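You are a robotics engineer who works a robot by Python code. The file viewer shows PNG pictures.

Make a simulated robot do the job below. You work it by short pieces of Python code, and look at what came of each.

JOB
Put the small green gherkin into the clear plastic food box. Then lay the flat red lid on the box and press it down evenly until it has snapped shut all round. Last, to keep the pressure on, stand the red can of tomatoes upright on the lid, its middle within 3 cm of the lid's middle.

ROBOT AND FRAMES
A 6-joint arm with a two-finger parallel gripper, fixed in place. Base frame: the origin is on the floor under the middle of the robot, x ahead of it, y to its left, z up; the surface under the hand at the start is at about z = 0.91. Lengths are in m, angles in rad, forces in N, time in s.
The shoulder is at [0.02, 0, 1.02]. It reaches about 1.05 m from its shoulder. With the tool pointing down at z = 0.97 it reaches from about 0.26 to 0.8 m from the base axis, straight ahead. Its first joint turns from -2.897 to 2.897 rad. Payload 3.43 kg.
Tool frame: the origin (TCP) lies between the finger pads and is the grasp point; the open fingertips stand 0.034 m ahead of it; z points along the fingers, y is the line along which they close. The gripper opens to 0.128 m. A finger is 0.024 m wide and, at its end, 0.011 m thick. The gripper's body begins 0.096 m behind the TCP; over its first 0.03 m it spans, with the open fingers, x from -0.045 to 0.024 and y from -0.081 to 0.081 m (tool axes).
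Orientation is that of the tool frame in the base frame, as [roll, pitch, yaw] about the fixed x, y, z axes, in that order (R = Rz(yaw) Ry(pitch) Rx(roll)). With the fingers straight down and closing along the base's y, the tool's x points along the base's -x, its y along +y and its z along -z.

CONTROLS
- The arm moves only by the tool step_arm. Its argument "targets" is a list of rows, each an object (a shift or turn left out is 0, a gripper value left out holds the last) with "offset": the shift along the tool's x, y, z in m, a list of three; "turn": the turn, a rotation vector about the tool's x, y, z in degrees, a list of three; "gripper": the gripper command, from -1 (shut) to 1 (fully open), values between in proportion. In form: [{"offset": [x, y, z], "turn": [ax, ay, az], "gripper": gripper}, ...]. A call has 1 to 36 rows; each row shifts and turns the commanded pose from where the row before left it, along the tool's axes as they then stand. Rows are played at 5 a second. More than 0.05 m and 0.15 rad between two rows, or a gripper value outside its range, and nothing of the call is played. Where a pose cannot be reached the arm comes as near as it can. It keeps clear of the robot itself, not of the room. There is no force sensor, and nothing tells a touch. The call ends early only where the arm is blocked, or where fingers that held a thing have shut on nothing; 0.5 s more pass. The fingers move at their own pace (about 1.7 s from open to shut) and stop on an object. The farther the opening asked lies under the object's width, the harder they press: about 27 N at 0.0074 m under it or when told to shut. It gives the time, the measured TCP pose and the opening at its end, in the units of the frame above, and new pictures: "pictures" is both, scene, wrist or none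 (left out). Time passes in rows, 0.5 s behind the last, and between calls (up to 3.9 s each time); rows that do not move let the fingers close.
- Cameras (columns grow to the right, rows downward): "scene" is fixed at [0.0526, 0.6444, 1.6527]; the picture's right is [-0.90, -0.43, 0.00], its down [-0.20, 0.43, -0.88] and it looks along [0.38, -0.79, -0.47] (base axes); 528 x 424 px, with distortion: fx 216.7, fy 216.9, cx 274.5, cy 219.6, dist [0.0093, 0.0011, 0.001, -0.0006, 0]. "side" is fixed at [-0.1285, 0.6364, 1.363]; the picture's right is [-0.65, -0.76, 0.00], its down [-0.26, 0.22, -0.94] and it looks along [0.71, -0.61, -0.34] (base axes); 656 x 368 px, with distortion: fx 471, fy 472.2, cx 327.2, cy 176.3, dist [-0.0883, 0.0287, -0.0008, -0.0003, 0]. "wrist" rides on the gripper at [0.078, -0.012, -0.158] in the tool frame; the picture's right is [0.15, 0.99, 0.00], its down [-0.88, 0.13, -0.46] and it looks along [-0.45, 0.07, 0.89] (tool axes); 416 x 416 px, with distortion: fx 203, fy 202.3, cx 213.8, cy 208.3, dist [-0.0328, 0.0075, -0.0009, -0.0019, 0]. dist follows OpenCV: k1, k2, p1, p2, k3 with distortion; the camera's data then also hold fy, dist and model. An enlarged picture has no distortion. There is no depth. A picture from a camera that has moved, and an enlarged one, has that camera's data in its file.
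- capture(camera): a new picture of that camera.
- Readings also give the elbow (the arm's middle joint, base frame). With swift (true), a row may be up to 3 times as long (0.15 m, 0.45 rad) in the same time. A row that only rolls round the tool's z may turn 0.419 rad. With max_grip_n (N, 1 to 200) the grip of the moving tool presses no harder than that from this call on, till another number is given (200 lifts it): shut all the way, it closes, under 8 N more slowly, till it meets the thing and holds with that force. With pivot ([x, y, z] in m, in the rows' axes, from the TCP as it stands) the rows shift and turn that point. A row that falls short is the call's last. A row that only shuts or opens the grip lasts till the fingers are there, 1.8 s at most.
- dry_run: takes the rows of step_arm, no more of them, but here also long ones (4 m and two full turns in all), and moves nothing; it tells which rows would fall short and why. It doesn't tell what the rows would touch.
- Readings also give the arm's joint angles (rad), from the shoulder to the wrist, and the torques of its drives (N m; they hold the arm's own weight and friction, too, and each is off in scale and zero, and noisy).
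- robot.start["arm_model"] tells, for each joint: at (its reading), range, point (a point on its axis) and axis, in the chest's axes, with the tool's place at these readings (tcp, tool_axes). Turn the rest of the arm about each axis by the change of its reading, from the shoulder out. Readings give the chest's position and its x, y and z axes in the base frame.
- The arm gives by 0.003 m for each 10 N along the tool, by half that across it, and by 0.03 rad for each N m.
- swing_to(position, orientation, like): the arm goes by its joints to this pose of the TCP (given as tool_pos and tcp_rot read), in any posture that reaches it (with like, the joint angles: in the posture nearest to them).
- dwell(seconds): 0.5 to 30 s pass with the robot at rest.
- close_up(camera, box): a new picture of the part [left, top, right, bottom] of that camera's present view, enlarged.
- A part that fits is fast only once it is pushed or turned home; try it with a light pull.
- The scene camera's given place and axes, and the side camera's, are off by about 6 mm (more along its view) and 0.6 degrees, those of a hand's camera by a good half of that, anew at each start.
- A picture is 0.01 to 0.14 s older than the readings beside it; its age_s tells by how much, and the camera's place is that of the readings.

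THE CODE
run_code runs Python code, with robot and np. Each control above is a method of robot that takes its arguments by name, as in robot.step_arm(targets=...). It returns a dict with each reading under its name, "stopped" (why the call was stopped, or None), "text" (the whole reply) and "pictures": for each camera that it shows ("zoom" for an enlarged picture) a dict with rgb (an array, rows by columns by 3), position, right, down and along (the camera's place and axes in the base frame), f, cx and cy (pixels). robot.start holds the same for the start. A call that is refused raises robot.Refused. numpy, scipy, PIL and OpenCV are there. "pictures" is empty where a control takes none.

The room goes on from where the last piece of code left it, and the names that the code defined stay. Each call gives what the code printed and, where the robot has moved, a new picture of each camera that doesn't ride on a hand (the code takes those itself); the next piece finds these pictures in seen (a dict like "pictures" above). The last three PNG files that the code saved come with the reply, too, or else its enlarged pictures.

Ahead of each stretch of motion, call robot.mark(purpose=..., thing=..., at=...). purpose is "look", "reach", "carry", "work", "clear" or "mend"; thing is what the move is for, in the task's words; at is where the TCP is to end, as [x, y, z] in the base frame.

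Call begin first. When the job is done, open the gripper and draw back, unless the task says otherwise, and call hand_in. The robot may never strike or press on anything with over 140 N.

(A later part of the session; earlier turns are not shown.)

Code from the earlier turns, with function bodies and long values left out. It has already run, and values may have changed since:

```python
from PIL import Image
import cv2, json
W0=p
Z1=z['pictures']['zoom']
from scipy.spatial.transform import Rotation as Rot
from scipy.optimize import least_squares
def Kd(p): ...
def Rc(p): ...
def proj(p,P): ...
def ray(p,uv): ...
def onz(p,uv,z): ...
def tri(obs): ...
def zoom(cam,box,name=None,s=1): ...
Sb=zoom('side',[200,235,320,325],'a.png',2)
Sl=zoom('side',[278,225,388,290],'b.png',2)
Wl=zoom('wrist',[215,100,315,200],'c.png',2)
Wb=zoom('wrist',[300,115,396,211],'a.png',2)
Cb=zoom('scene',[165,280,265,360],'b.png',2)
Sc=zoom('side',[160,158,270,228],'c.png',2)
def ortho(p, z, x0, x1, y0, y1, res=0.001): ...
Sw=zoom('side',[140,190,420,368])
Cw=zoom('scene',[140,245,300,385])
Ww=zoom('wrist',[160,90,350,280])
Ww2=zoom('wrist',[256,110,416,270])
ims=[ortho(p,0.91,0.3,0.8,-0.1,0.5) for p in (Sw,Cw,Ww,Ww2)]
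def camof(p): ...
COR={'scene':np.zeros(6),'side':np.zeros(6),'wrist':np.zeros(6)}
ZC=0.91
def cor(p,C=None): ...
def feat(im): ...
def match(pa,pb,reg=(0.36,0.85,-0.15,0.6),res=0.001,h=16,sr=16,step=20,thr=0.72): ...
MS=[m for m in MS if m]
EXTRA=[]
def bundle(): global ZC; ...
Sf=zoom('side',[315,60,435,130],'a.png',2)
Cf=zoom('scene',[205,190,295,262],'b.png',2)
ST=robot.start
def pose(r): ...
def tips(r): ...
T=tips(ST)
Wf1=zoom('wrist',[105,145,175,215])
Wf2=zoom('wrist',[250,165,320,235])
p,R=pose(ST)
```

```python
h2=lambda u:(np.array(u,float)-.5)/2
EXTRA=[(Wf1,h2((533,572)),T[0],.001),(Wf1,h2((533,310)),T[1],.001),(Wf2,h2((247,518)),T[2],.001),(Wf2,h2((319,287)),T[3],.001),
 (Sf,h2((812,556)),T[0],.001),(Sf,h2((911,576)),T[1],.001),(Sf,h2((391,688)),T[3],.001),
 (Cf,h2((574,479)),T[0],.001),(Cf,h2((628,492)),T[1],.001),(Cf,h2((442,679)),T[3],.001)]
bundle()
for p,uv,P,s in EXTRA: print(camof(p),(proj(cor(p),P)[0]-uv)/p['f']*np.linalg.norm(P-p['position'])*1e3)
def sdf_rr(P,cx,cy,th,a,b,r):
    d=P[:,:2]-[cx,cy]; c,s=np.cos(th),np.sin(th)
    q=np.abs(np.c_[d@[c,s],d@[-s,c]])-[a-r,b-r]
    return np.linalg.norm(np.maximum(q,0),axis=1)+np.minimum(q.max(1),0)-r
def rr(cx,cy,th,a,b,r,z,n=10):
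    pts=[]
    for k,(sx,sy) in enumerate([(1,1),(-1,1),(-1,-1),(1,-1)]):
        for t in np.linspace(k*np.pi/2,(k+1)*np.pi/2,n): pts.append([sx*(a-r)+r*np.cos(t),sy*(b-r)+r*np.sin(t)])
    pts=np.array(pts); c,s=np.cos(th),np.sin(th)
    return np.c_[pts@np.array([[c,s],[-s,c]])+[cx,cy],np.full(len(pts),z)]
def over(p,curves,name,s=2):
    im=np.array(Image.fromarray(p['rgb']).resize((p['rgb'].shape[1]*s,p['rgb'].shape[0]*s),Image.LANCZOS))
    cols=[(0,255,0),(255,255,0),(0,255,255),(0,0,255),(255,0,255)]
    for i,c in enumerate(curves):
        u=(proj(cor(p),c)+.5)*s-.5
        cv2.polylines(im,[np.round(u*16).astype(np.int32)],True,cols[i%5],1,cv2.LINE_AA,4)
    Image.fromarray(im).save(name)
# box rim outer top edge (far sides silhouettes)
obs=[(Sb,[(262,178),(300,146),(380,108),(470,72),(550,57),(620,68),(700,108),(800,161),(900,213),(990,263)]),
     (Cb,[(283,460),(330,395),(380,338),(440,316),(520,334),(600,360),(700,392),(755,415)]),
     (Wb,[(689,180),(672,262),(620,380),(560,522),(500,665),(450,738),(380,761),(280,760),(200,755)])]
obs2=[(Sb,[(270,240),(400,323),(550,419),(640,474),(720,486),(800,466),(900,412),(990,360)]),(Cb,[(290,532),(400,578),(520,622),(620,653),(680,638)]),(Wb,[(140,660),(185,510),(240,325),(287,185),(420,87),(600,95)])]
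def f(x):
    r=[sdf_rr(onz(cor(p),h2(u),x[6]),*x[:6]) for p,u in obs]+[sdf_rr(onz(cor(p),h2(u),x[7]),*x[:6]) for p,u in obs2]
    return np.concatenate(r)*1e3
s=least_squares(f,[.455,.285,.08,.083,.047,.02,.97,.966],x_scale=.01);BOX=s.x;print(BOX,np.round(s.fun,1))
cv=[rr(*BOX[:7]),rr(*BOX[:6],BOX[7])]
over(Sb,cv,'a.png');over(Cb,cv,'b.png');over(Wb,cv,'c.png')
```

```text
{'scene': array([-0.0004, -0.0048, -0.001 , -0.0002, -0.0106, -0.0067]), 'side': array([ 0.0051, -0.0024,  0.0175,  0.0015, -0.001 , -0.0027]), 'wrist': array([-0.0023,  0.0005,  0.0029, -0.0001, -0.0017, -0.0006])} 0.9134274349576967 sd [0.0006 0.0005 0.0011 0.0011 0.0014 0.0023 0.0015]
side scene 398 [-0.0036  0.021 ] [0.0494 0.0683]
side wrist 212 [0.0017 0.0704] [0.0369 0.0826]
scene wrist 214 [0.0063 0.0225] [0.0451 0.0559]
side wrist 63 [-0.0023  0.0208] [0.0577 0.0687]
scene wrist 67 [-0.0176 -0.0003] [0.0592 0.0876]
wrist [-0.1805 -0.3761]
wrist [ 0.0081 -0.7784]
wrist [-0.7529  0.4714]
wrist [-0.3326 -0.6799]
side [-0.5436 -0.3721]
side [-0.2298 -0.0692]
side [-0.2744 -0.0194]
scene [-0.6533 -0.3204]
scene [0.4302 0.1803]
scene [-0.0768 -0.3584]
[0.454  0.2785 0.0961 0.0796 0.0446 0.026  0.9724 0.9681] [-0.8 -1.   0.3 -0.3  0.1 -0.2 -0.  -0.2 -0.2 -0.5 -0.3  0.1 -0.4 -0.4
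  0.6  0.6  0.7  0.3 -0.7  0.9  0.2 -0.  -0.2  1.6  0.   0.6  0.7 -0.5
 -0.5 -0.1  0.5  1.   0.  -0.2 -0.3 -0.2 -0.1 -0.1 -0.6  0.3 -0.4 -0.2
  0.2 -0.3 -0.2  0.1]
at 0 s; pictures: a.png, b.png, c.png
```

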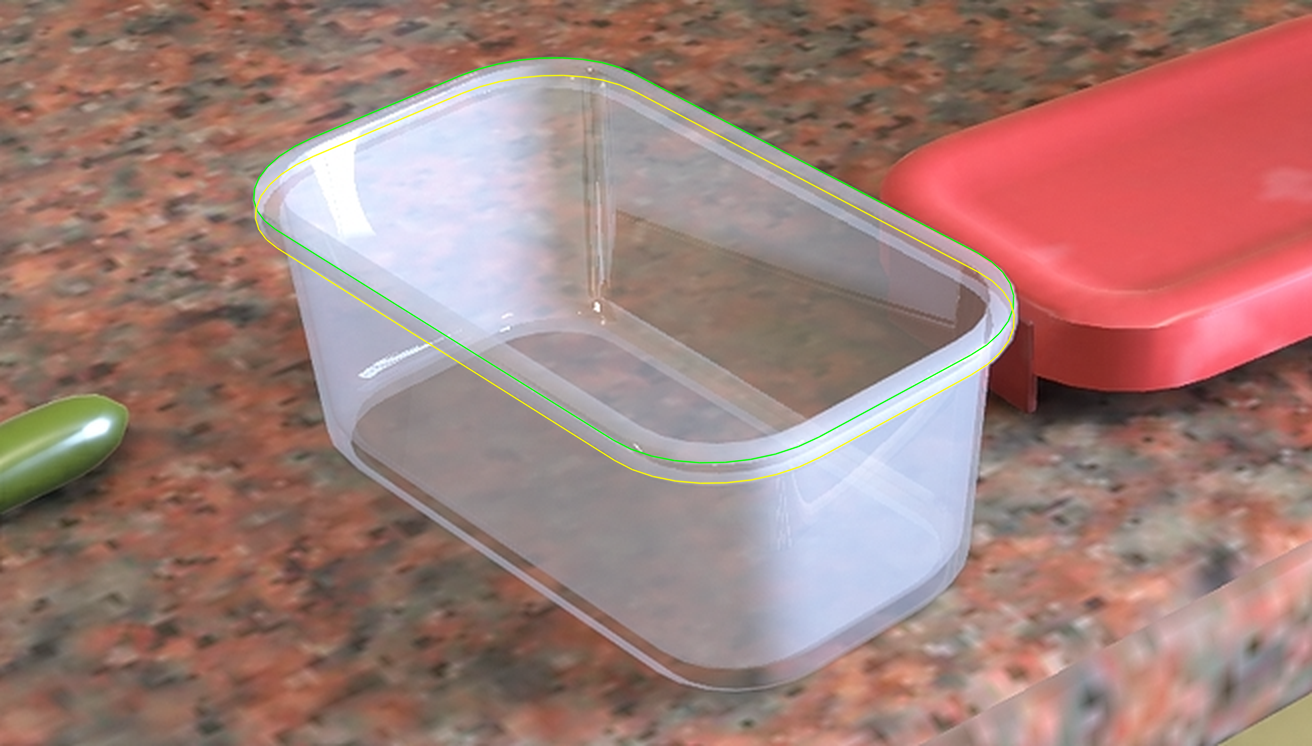

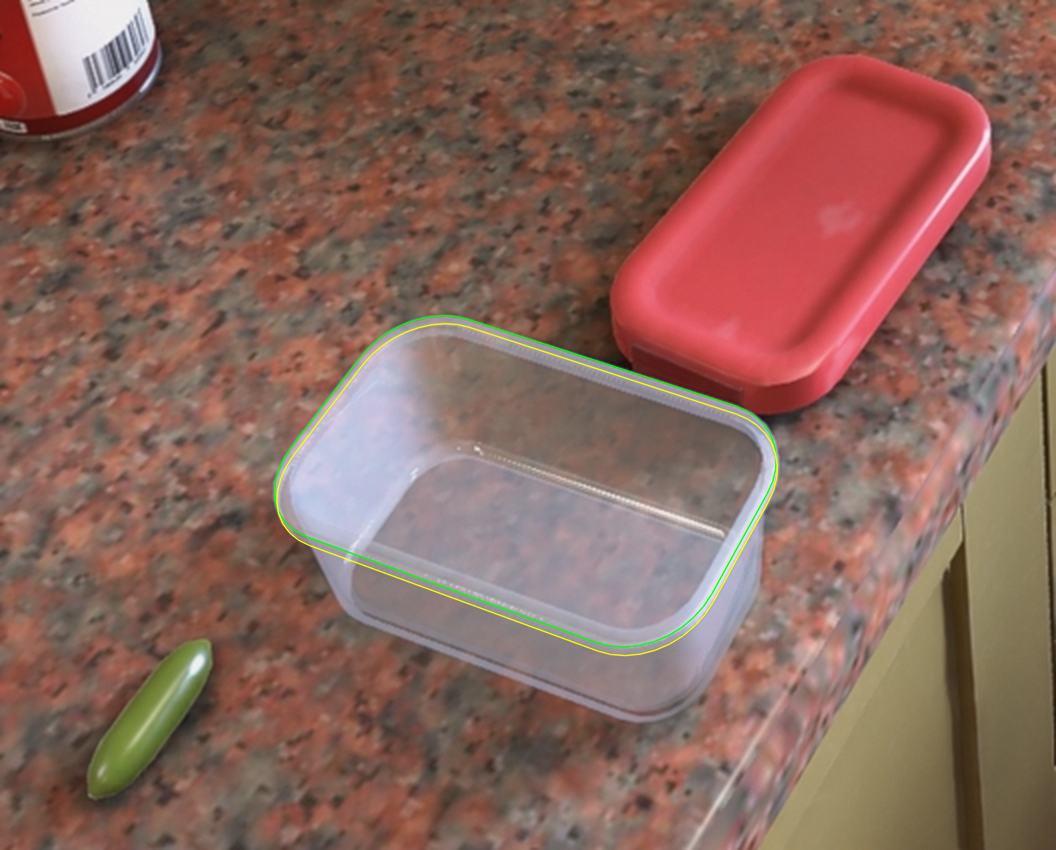

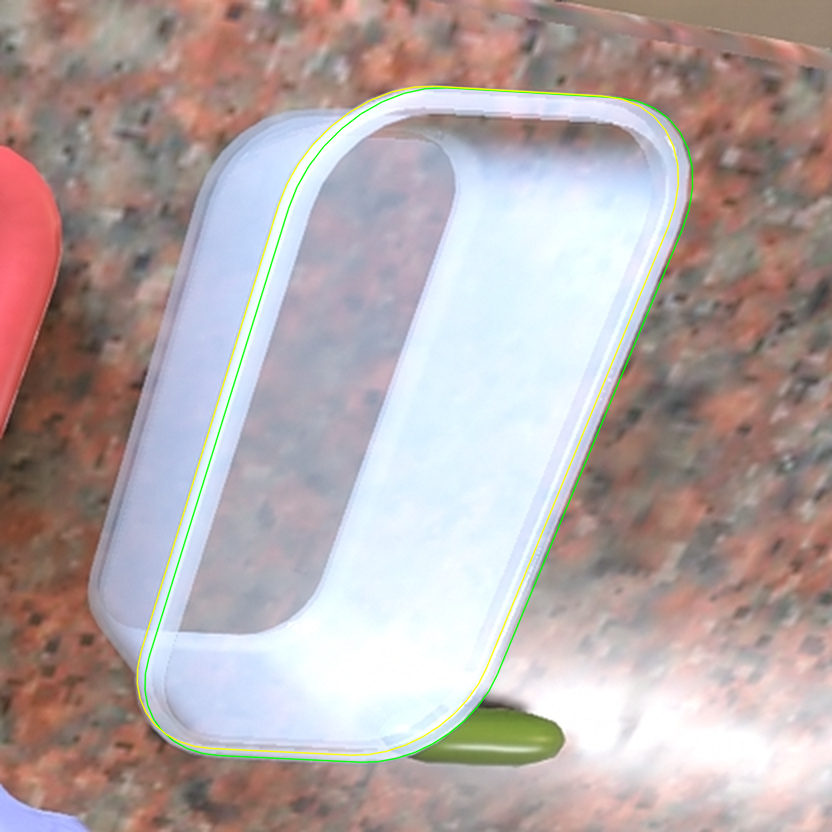

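```python
lo=[(Sl,[(160,337),(230,297),(400,243),(600,178),(720,140),(800,128),(900,142),(1000,190),(1100,238),(1145,275),(400,568),(480,576),(560,560)]),
    (Cb,[(625,262),(700,176),(790,74),(850,55),(920,76),(970,98),(770,386)]),
    (Wl,[(66,480),(120,550),(300,586),(500,620),(590,629),(660,600),(755,320),(720,260)])]
lo2=[(Sl,[(400,657),(480,664),(560,654),(700,602),(900,521),(1100,438)]),(Cb,[(770,415),(820,397),(900,294),(980,188)]),(Wl,[(210,166),(400,196),(600,228),(130,195)])]
def f(x):
    r=[sdf_rr(onz(cor(p),h2(u),x[6]),*x[:6]) for p,u in lo]+[sdf_rr(onz(cor(p),h2(u),x[7]),*x[:6]) for p,u in lo2]
    return np.concatenate(r)*1e3
s=least_squares(f,[.45,.12,1.57,.083,.047,.025,.935,.92],x_scale=.01);LID=s.x;print(LID,np.round(s.fun,1))
cv=[rr(*LID[:7]),rr(*LID[:6],LID[7])]
over(Sl,cv,'a.png')
print('flap foot',onz(cor(Sl),h2([(340,693)]),ZC))
G1=tri([(cor(Z1),(46,257)),(cor(Cb),h2((94,797))),(cor(Wb),h2((565,739)))]);G2=tri([(cor(Sb),h2((127,408))),(cor(Cb),h2((207,640)))])
print(G1,G2)
a=ray(cor(Cb),h2([(133,705),(171,729)]));print('gh dia',np.arccos(a[0]@a[1])*np.linalg.norm(G1[0]/2+G2[0]/2-cor(Cb)['position']))
Cc=zoom('scene',[125,243,213,313],'b.png',2)
print('kettle handle',tri([(cor(ST['pictures']['side']),(108,212)),(cor(ST['pictures']['scene']),(121,322))]))
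print('wall',onz(cor(Sc),h2([(0,497),(1300,152)]),ZC))
```

```text
[0.4501 0.1178 1.5049 0.0792 0.0481 0.0273 0.9335 0.919 ] [ 0.4  2.4  0.6 -1.2 -2.7 -3.7 -3.5 -2.   0.   0.7 -3.7 -2.8 -2.2 -2.3
 -1.1  0.4 -1.2  0.3  0.5 -0.5  4.7  3.9  1.4 -1.   0.2  4.5  2.9  3.3
 -2.6 -2.  -0.2  1.2  1.8  2.   0.4  1.3  0.3 -0.5 -2.8 -1.6  2.   2.9]
flap foot [[0.426  0.2001 0.9134]]
(array([0.5345, 0.4005, 0.921 ]), [array([0. , 0.3]), array([-0.6, -0.6]), array([ 0.1, -0.6])]) (array([0.5399, 0.3471, 0.9214]), [array([-0.4,  0.2]), array([ 0.2, -0.2])])
gh dia 0.014524973950216045
kettle handle (array([0.7162, 0.423 , 1.0162]), [array([-0.6,  0.2]), array([ 0.3, -0.3])])
wall [[ 0.9382  0.2613  0.9134]
 [ 0.9381 -0.0952  0.9134]]
at 0 s; pictures: a.png, b.png
```

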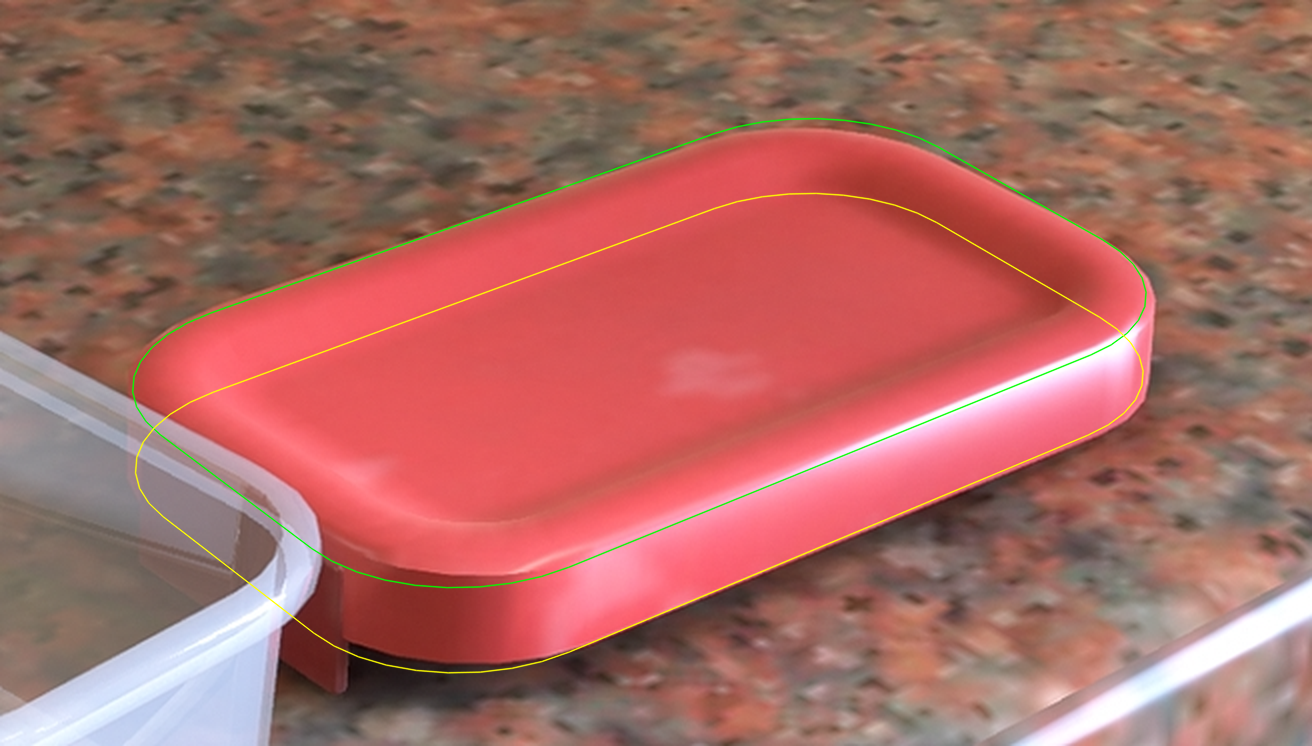

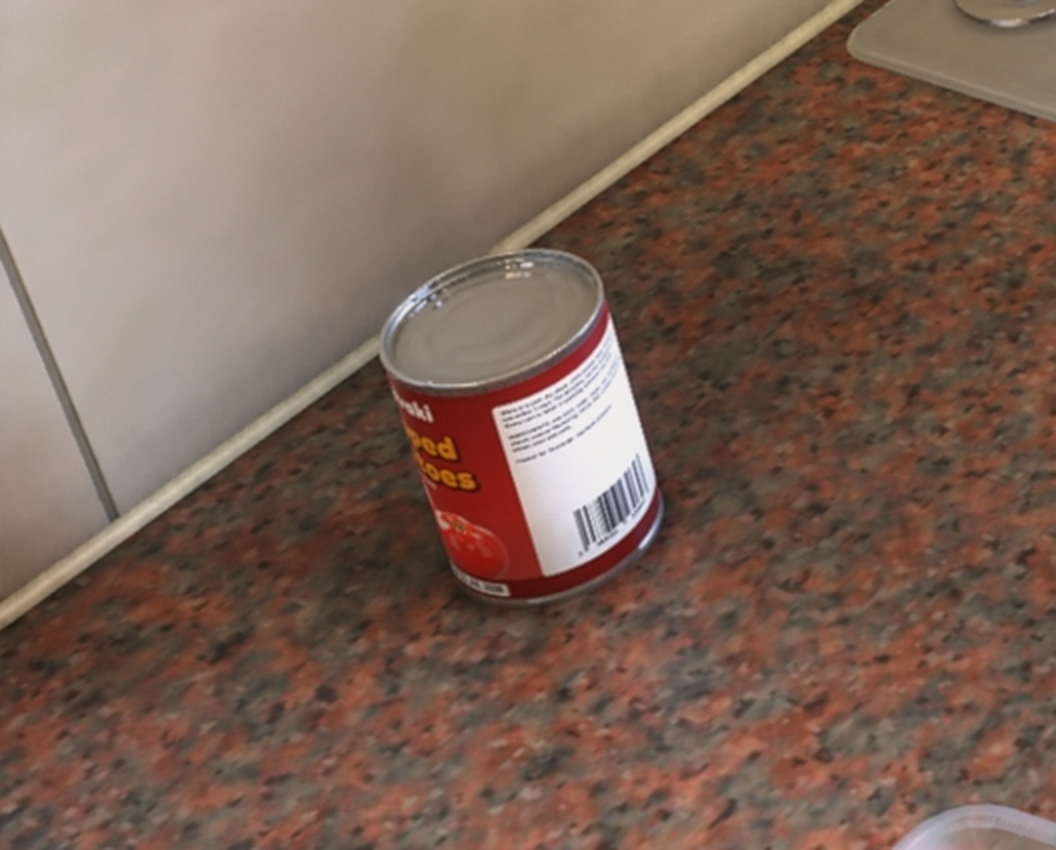

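```python
def onplane(p,uv,o,R,h):
    q=cor(p); r=ray(q,uv)@R; c=(q['position']-o)@R
    return c+r*((h-c[2])/r[:,2])[:,None]
def f(x):
    R=Rot.from_euler('xyz',x[3:6]).as_matrix()
    r=[sdf_rr(onplane(p,h2(u),x[:3],R,0),0,0,0,*x[6:9]) for p,u in lo]+[sdf_rr(onplane(p,h2(u),x[:3],R,-x[9]),0,0,0,*x[6:9]) for p,u in lo2]
    return np.concatenate(r)*1e3
s=least_squares(f,[.45,.12,.935,0,0,1.57,.083,.047,.025,.015],x_scale=.01);print(s.x,np.round(s.fun,1))
LID6=s.x
def lidcv(x):
    R=Rot.from_euler('xyz',x[3:6]).as_matrix()
    return [rr(0,0,0,*x[6:9],h)@R.T+x[:3] for h in (0,-x[9])]
over(Sl,lidcv(LID6),'a.png');over(Wl,lidcv(LID6),'b.png')
co=[(Sc,[(429,146),(470,103),(540,79),(630,70),(720,77),(780,100),(792,120)]),(Cc,[(380,345),(410,293),(470,258),(540,249),(590,265),(604,290)])]
co2=[(Sc,[(520,657),(600,671),(700,663),(780,637),(824,603)]),(Cc,[(480,600),(530,605),(600,585),(650,545)])]
def f(x):
    return np.concatenate([np.linalg.norm(onz(cor(p),h2(u),x[3])[:,:2]-x[:2],axis=1)-x[2] for p,u in co]+[np.linalg.norm(onz(cor(p),h2(u),ZC+.0005)[:,:2]-x[:2],axis=1)-x[2] for p,u in co2])*1e3
s=least_squares(f,[.79,.18,.035,1.01],x_scale=.01);CAN=s.x;print(CAN,np.round(s.fun,1))
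```

```text
[ 0.4504  0.1166  0.9331 -0.0062 -0.0596  1.5644  0.0835  0.048   0.0295
  0.0152] [-1.4  1.   0.3 -0.2 -0.6  0.7  0.6 -0.1  0.8  0.4  0.3  0.5 -1.2 -1.3
 -1.  -0.5 -0.7 -0.8 -1.   0.6  0.3  0.8  0.7  0.7  0.5  0.8 -0.7  0.4
 -0.6 -0.5 -0.1  0.5  0.5  0.1  0.2  0.1 -0.1  0.8 -0.7 -0.4  0.3  0.2]
[0.7893 0.1773 0.0366 1.0218] [-0.1 -0.3  1.3  0.3 -1.  -0.7  0.6  0.1 -0.1  0.7 -1.1 -0.6  0.9 -0.6
 -0.7 -0.5 -0.2  0.4  0.4 -0.3  0.5  1. ]
at 0 s; pictures: a.png, b.png
```

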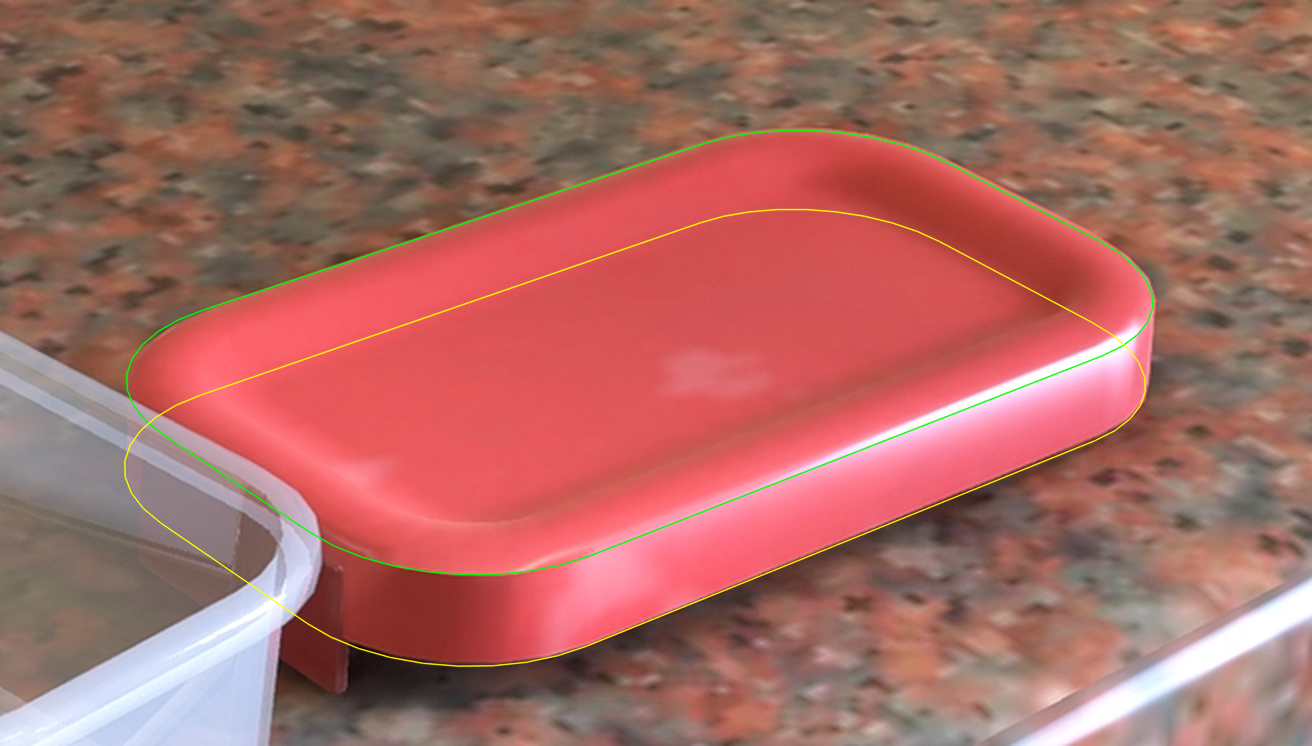

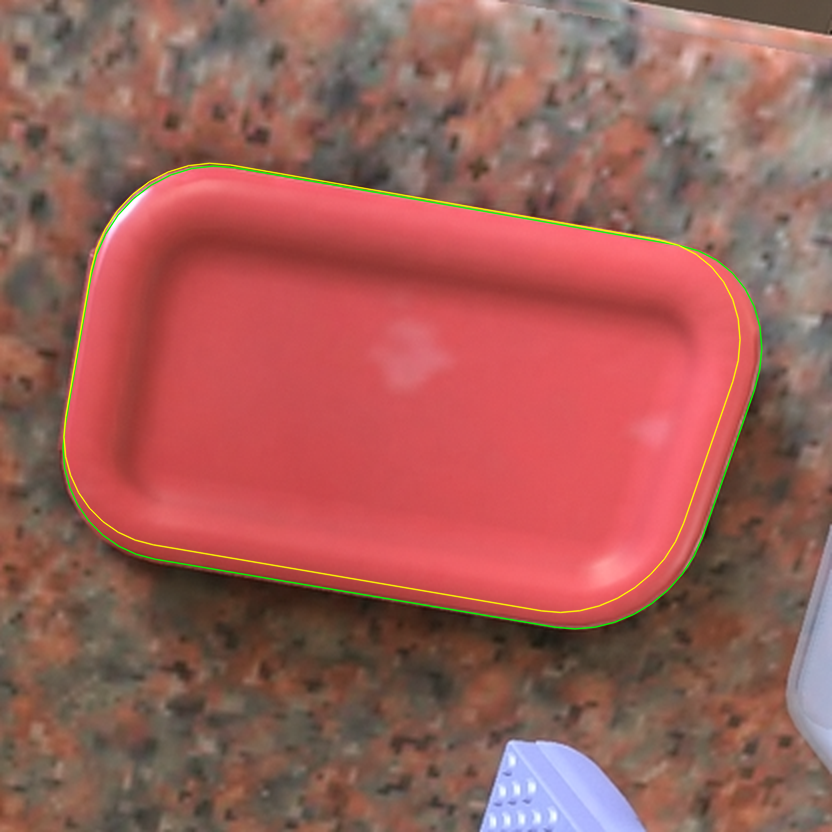

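```python
a=zoom('wrist',[205,110,275,180],'a.png',2)
b=zoom('scene',[205,270,285,330],'b.png',2)
c=zoom('side',[325,228,390,270],'c.png',2)
```

```text
at 0 s; pictures: a.png, b.png, c.png
```

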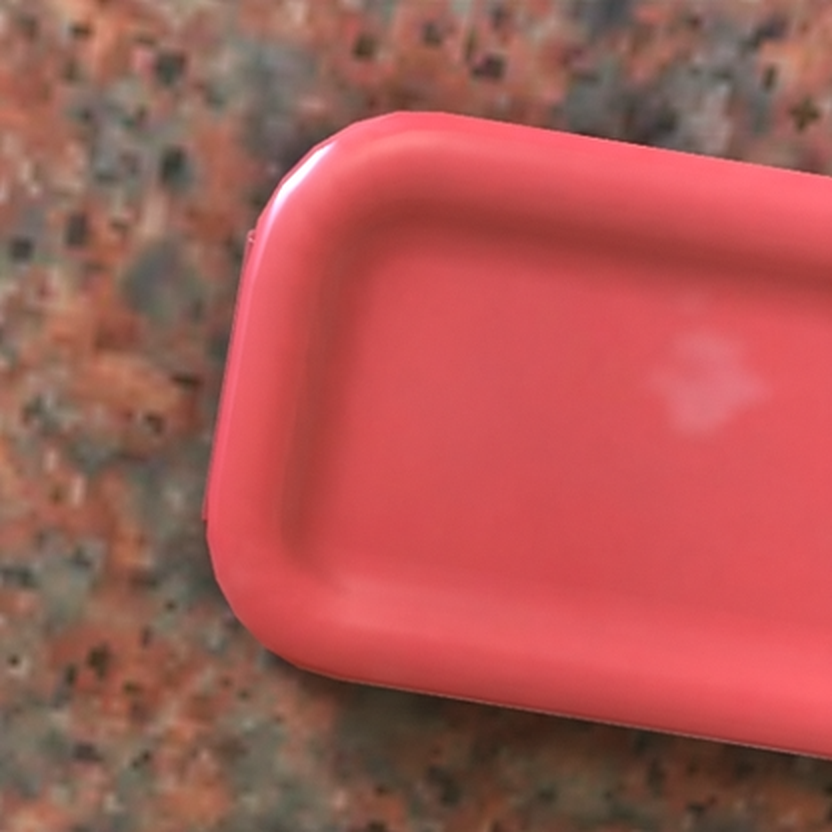

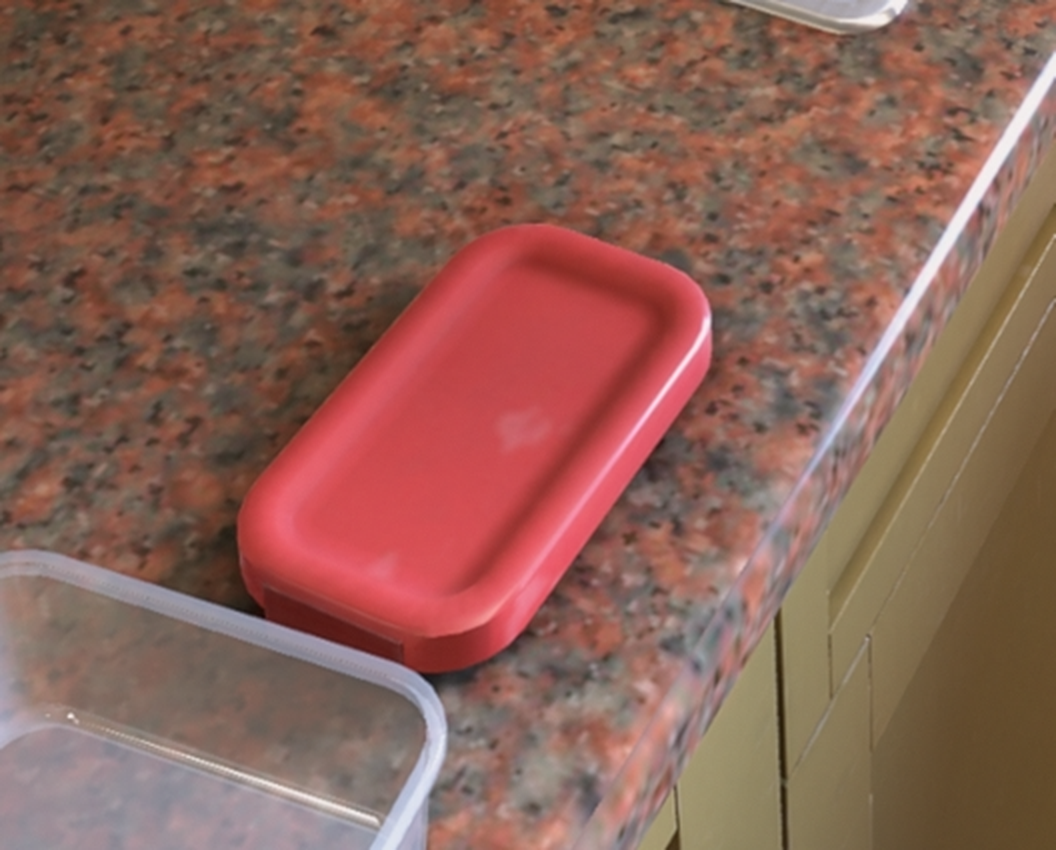

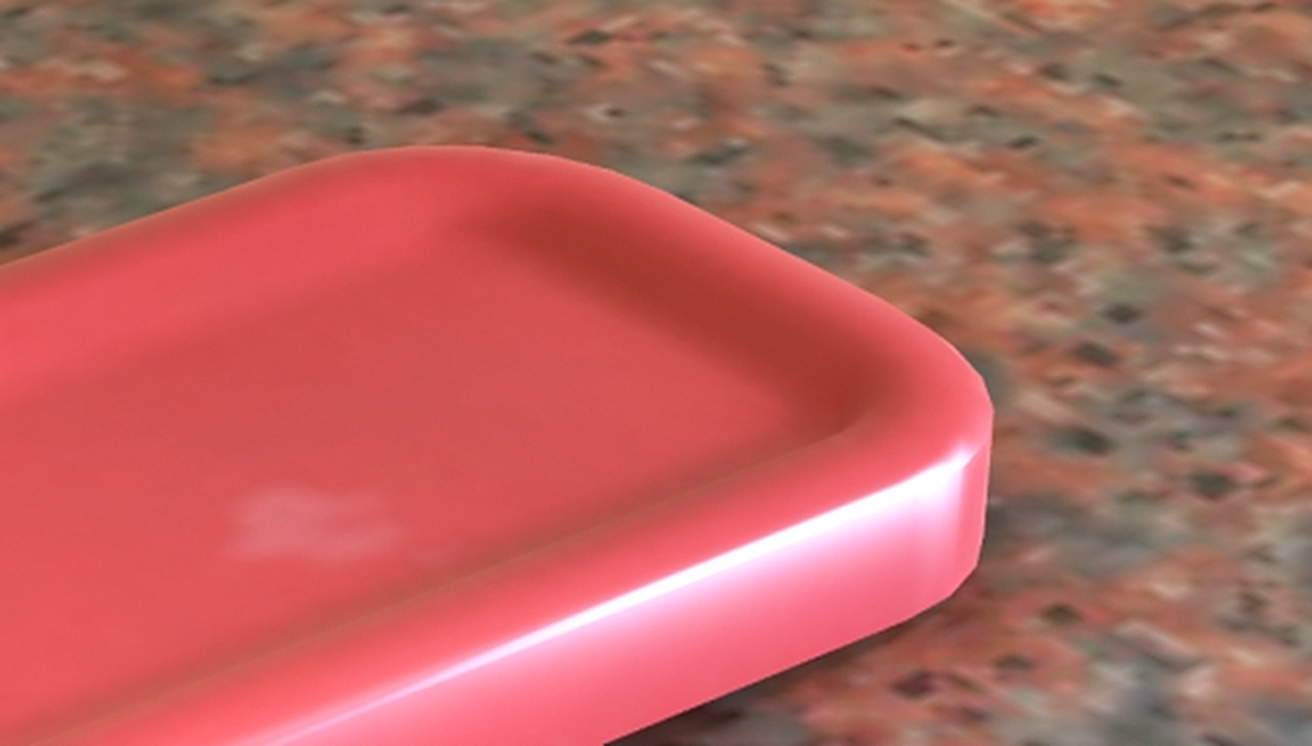

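```python
from scipy.spatial.transform import Slerp
def Rdown(yaw): return Rot.from_euler('z',yaw).as_matrix()@np.diag([-1.,1,-1])
g_of=lambda w:float(np.clip(2*w/0.128-1,-1,1))
CMD={'p':np.array([0.4630,0.0124,1.2035]),'R':Rdown(0),'g':1.0}
LOG=[]
def rows_from(poses):
    p,R=CMD['p'].copy(),CMD['R'].copy(); rows=[]
    for q,S,g in poses:
        rows.append({'offset':[float(v) for v in R.T@(q-p)],'turn':[float(v) for v in Rot.from_matrix(R.T@S).as_rotvec(degrees=True)],'gripper':float(g)})
        p,R=q,S
    return rows
def plan(way,R1=None,g1=None,v=0.04,w=0.13,blend=0.05,rs=(0,1),gs=(0,1),n=None,ramp=2.0):
    P=[CMD['p']]+[np.array(q,float) for q in way]; pts=[P[0]]
    for i in range(1,len(P)-1):
        a,b=P[i-1]-P[i],P[i+1]-P[i]; la,lb=np.linalg.norm(a),np.linalg.norm(b)
        bl=blend[i-1] if isinstance(blend,(list,tuple)) else blend
        A=P[i]+a/la*min(bl,la*(1 if i==1 else .5)); B=P[i]+b/lb*min(bl,lb*(1 if i==len(P)-2 else .5))
        for t in np.linspace(0,1,20): pts.append((1-t)**2*A+2*t*(1-t)*P[i]+t*t*B)
    pts.append(P[-1]); pts=np.array(pts)
    L=np.r_[0,np.cumsum(np.linalg.norm(np.diff(pts,axis=0),axis=1)+1e-12)]
    R1=CMD['R'] if R1 is None else R1; g1=CMD['g'] if g1 is None else g1
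    sl=Slerp([0,1],Rot.from_matrix([CMD['R'],R1]))
    for N in ([n] if n else range(1,80)):
        k=np.arange(N); vel=np.minimum(1,np.minimum((k+.7)/ramp,(N-k-.3)/ramp)); s=np.cumsum(vel)/vel.sum()
        out=[(np.array([np.interp(t*L[-1],L,pts[:,j]) for j in range(3)]),sl(np.clip((t-rs[0])/(rs[1]-rs[0]),0,1)).as_matrix(),CMD['g']+(g1-CMD['g'])*np.clip((t-gs[0])/(gs[1]-gs[0]),0,1)) for t in s]
        rw=rows_from(out)
        if n or (max(np.linalg.norm(r['offset']) for r in rw)<=v and max(np.linalg.norm(r['turn']) for r in rw)<=np.degrees(w)): return out
def go(poses,**kw):
    global LAST
    r=robot.step_arm(targets=rows_from(poses),**kw)
    CMD['p'],CMD['R'],CMD['g']=poses[-1][0].copy(),poses[-1][1].copy(),poses[-1][2]
    p,R=pose(r); LAST=r; LOG.append((dict(CMD),r))
    print('rows',len(poses),'stopped',r['stopped'],'t',r['time'],'pos',p,'err mm',(p-CMD['p'])*1e3,'rot err',Rot.from_matrix(R@CMD['R'].T).as_rotvec(),'w',r['gripper_width'],'\n q',r['joint angles'],'tau',r['joint torques'])
    if r['stopped']: print(r['text'])
    return r
GC=(G1[0]+G2[0])/2; d=G1[0]-G2[0]; GY=np.arctan2(d[1],d[0]); print(GC,np.degrees(GY))
pl=plan([[GC[0],GC[1],1.13],[GC[0],GC[1],1.04]],Rdown(GY),g_of(0.042),blend=0.12,rs=(0,0.95),gs=(0.1,0.9))
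dr=robot.dry_run(targets=rows_from(pl)); print(dr['text'])
```

```text
[0.5372 0.3738 0.9212] 95.72931491983566
every row is in reach
at 0 s; pictures: scene, side
```

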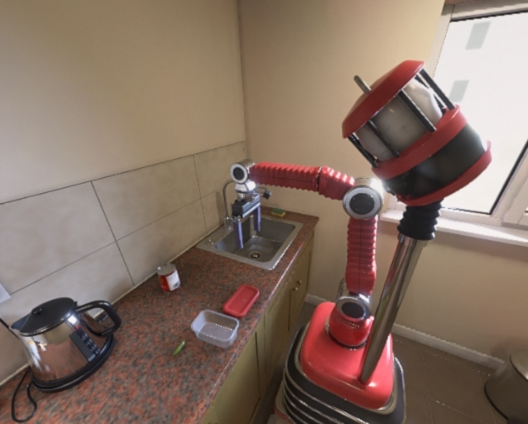

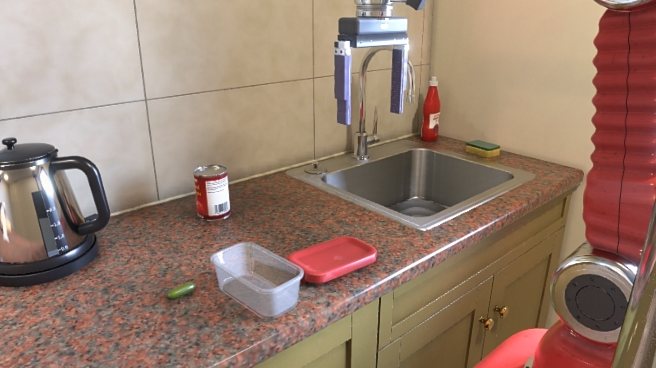

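```python
robot.mark(purpose='reach',thing='small green gherkin',at=[float(GC[0]),float(GC[1]),0.950])
r=go(pl); R1_=r
W1=robot.capture(camera='wrist')['pictures']['wrist']
p,R=pose(r); print(R.T@(W1['position']-p), Rc(W1)@R)
Image.fromarray(W1['rgb']).resize((832,832),Image.LANCZOS).save('a.png')
W1a=zoom('wrist',[0,0,260,260]);W1b=zoom('wrist',[156,0,416,260],'b.png',2)
```

```text
rows 16 stopped None t 4.3 pos [0.5382 0.3749 1.0413] err mm [0.9783 1.1054 1.3   ] rot err [-0.0003 -0.0067 -0.0022] w 0.0417 
 q [-0.628, 0.534, 0.0, 1.258, -0.005, 1.346, -1.038] tau [0.71, -23.36, 1.1, -8.56, 0.05, 0.01, 0.05]
[ 0.0759 -0.0098 -0.1589] [[ 0.1453  0.9894 -0.0022]
 [-0.8808  0.1284 -0.4558]
 [-0.4507  0.0681  0.8901]]
at 4 s; pictures: scene, side, a.png, b.png
```

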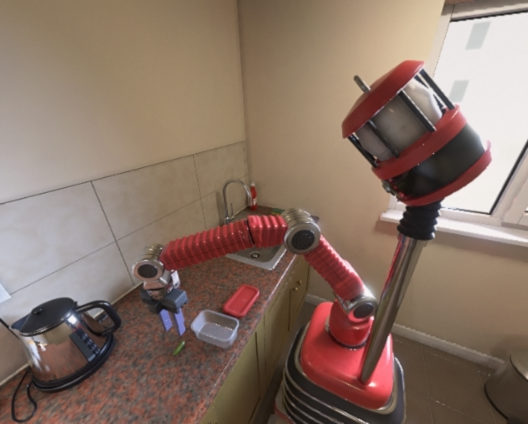

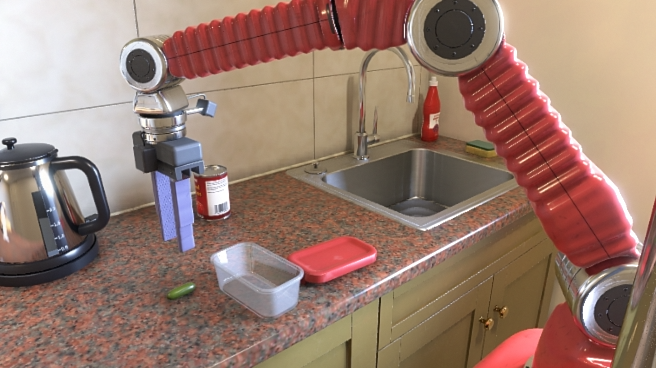

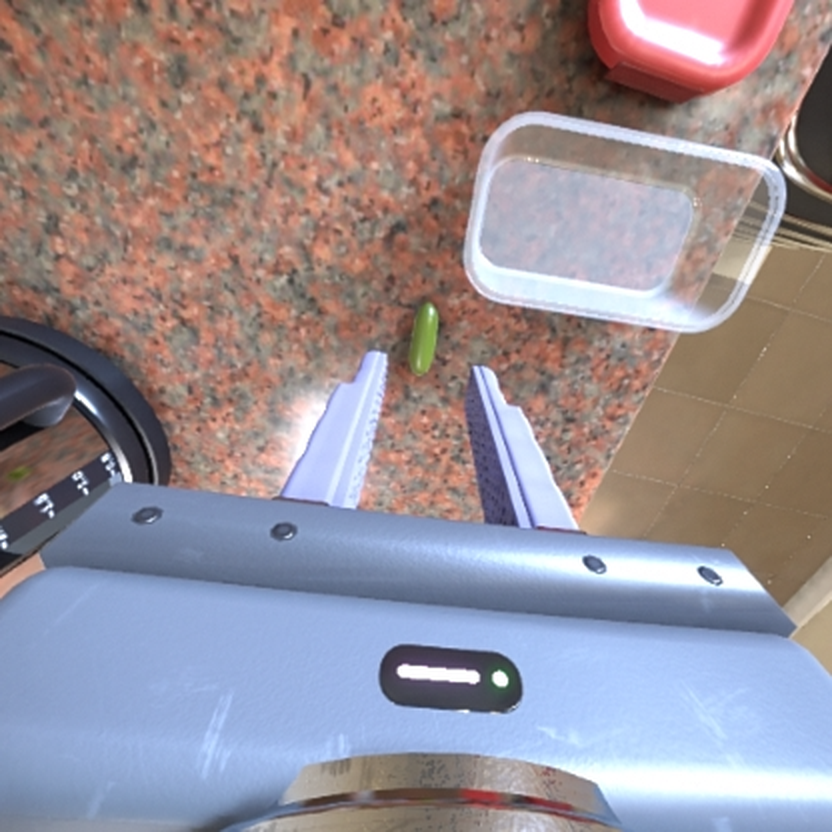

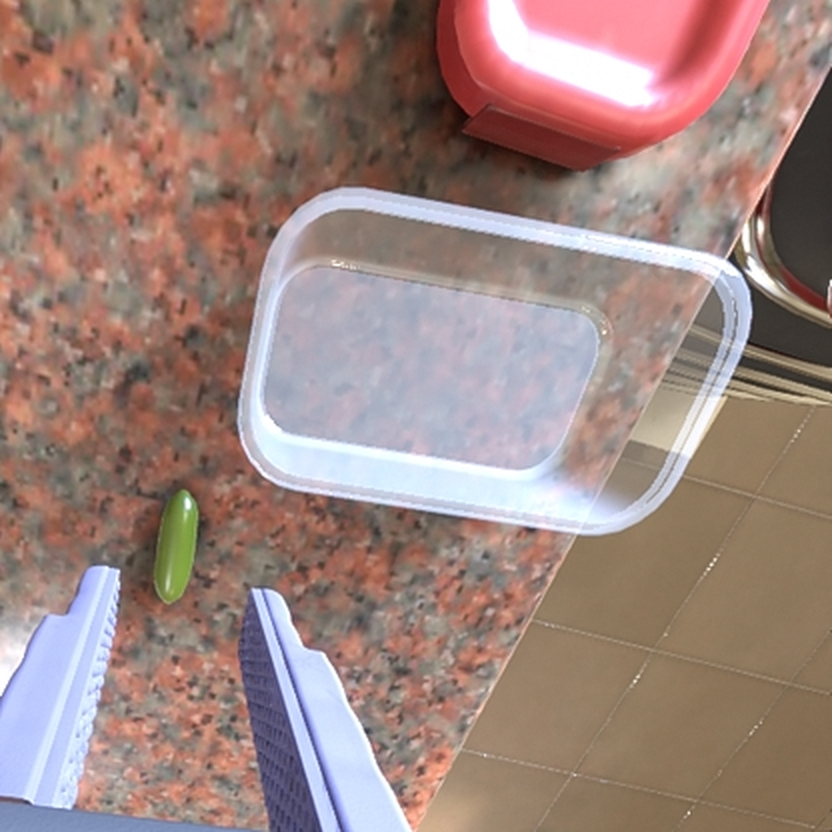

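```python
STN=[dict(w=W0,r=ST,cmd=None),dict(w=W1,r=R1_,cmd=dict(CMD))]
def camof(p):
    if np.allclose(p['position'],[0.0526,0.6444,1.6527],atol=1e-3): return 'scene'
    if np.allclose(p['position'],[-0.1285,0.6364,1.363],atol=1e-3): return 'side'
    for i in range(len(STN)-1,-1,-1):
        if np.allclose(p['position'],STN[i]['w']['position'],atol=2e-5): return i
    raise Exception('unknown station')
HE_t=np.array([0.078,-0.012,-0.158]); HE_R=Rc({'right':[0.1474,0.9891,0],'down':[-0.8807,0.1304,-0.4555],'along':[-0.4503,0.0687,0.8902]})
COR[0]=np.zeros(6);COR[1]=np.zeros(6);COR['wrist']=np.zeros(6)
def tool(i,C=None):
    C=COR if C is None else C
    p,R=pose(STN[i]['r']); c=C[i]
    return p+c[:3],Rot.from_rotvec(c[3:]).as_matrix()@R
def cor(p,C=None):
    if p.get('corrected'): return p
    C=COR if C is None else C
    if 'k' not in p: p['k']=camof(p)
    k=p['k']; q=dict(p)
    if isinstance(k,str):
        c=C[k]; R=Rc(p); q['position']=p['position']+c[:3]@R; R2=Rot.from_rotvec(c[3:]).as_matrix()@R
    else:
        t,R=tool(k,C); c=C['wrist']; q['position']=t+R@(HE_t+c[:3]); R2=Rot.from_rotvec(c[3:]).as_matrix()@HE_R@R.T
    q['right'],q['down'],q['along']=R2; q['corrected']=True
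    return q
def tipl(w): return np.array([[sx*0.0116,sy*(w/2+.0003),0.034] for sy in (-1,1) for sx in (-1,1)])
TL=tipl(0.1277)
EXTRA=[(Wf1,h2((533,572)),0,TL[0]),(Wf1,h2((533,310)),0,TL[1]),(Wf2,h2((247,518)),0,TL[2]),(Wf2,h2((319,287)),0,TL[3]),
 (Sf,h2((812,556)),0,TL[0]),(Sf,h2((911,576)),0,TL[1]),(Sf,h2((391,688)),0,TL[3]),
 (Cf,h2((574,479)),0,TL[0]),(Cf,h2((628,492)),0,TL[1]),(Cf,h2((442,679)),0,TL[3])]
def bundle(verbose=True):
    global ZC
    keys=['scene','side','wrist']+list(range(len(STN)))
    def un(x): return {k:x[6*i:6*i+6] for i,k in enumerate(keys)},x[-1]
    def f(x):
        C,z=un(x); r=[]
        for pa,pb,ua,ub in MS:
            d=(onz(cor(pa,C),ua,z)-onz(cor(pb,C),ub,z))[:,:2].ravel()/0.0002
            d=np.sign(d)*np.sqrt(np.log1p(d*d))
            r.append(d/max(1,np.sqrt(len(ua)/40)))
        for p,uv,i,Pl in EXTRA:
            t,R=tool(i,C); q=cor(p,C); ry=ray(q,uv)[0]; v=t+R@Pl-q['position']
            r.append((v-ry*(v@ry))/0.0005)
        for k,s in (('scene',1),('side',1),('wrist',.55)):
            r.append(C[k]/(s*np.array([.005,.005,.012,.008,.008,.008])))
        for i,s in enumerate(STN):
            r.append(C[i]/np.array([.001]*3+[.003]*3))
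            t,R=tool(i,C)
            r.append((t+R@HE_t-s['w']['position'])/.0012)
            r.append(Rot.from_matrix((HE_R@R.T).T@Rc(s['w'])).as_rotvec()/.003)
        return np.concatenate(r)
    x0=np.r_[np.concatenate([COR[k] for k in keys]),ZC]
    s=least_squares(f,x0,x_scale=0.002)
    C,ZC=un(s.x); COR.update(C)
    sd=np.sqrt(np.diag(np.linalg.inv(s.jac.T@s.jac)))
    print('ZC',ZC,sd[-1])
    if verbose:
      print(COR)
      for pa,pb,ua,ub in MS:
        d=(onz(cor(pa),ua,ZC)-onz(cor(pb),ub,ZC))[:,:2]
        print(camof(pa),camof(pb),len(d),np.median(d,0)*1e3,np.median(abs(d),0)*1e3)
MS+= [m for m in (match(Sw,W1a),match(Cw,W1a),match(Cw,W1b),match(Sw,W1b)) if m]
bundle()
print(tool(1)[0],CMD['p'],Rot.from_matrix(tool(1)[1]@CMD['R'].T).as_rotvec())
Sf1=zoom('side',[130,205,240,270],'a.png',2)
t,R=tool(1); print(proj(cor(Sf1),t+tipl(.0417)@R.T)*2+.5)
W1box=zoom('wrist',[225,30,400,205],'b.png',2)
W1g=zoom('wrist',[178,140,250,212],'c.png',2)
print(proj(cor(W1g),t+tipl(.0417)@R.T)*2+.5)
```

```text
side 1 81 mean mm [2.7139 5.0593] sd [0.4346 0.291 ]
scene 1 93 mean mm [2.5778 5.1583] sd [0.9152 0.6088]
scene 1 43 mean mm [3.3492 4.2159] sd [1.528  4.1223]
side 1 32 mean mm [3.8161 4.6305] sd [0.5229 0.2771]
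ZC 0.9111611780939205 0.0007778047906864506
{'scene': array([-0.    , -0.005 , -0.0111,  0.0001, -0.0101, -0.0066]), 'side': array([ 0.0033, -0.0014,  0.0078,  0.0018, -0.0003, -0.0026]), 'wrist': array([-0.0006,  0.0006, -0.0016, -0.0004, -0.0026,  0.0002]), 0: array([-0.0003,  0.0023,  0.0003, -0.    , -0.0001,  0.0013]), 1: array([-0.0011, -0.0004,  0.0008, -0.0018,  0.0006, -0.001 ])}
side scene 398 [0.0041 0.0039] [0.0488 0.0564]
side 0 212 [0.0018 0.0315] [0.0333 0.0594]
scene 0 214 [0.0008 0.0186] [0.0467 0.0643]
side 0 63 [ 0.0103 -0.0165] [0.0627 0.0578]
scene 0 67 [-0.0051 -0.0425] [0.0618 0.0816]
side 1 81 [-0.0054 -0.0293] [0.0337 0.037 ]
scene 1 93 [-0.0042 -0.0239] [0.0274 0.0367]
scene 1 43 [-0.0001  0.021 ] [0.0695 0.0675]
side 1 32 [-0.0044  0.0186] [0.0425 0.0526]
[0.5371 0.3745 1.0421] [0.5372 0.3738 1.04  ] [-0.0021 -0.0061 -0.0031]
[[428.6282 404.7123]
 [576.2494 349.9238]
 [581.9101 505.534 ]
 [731.7196 446.5828]]
[[155.1196 668.3127]
 [181.6337 425.7374]
 [612.2222 730.0849]
 [661.692  494.2028]]
at 4 s; pictures: a.png, b.png, c.png
```

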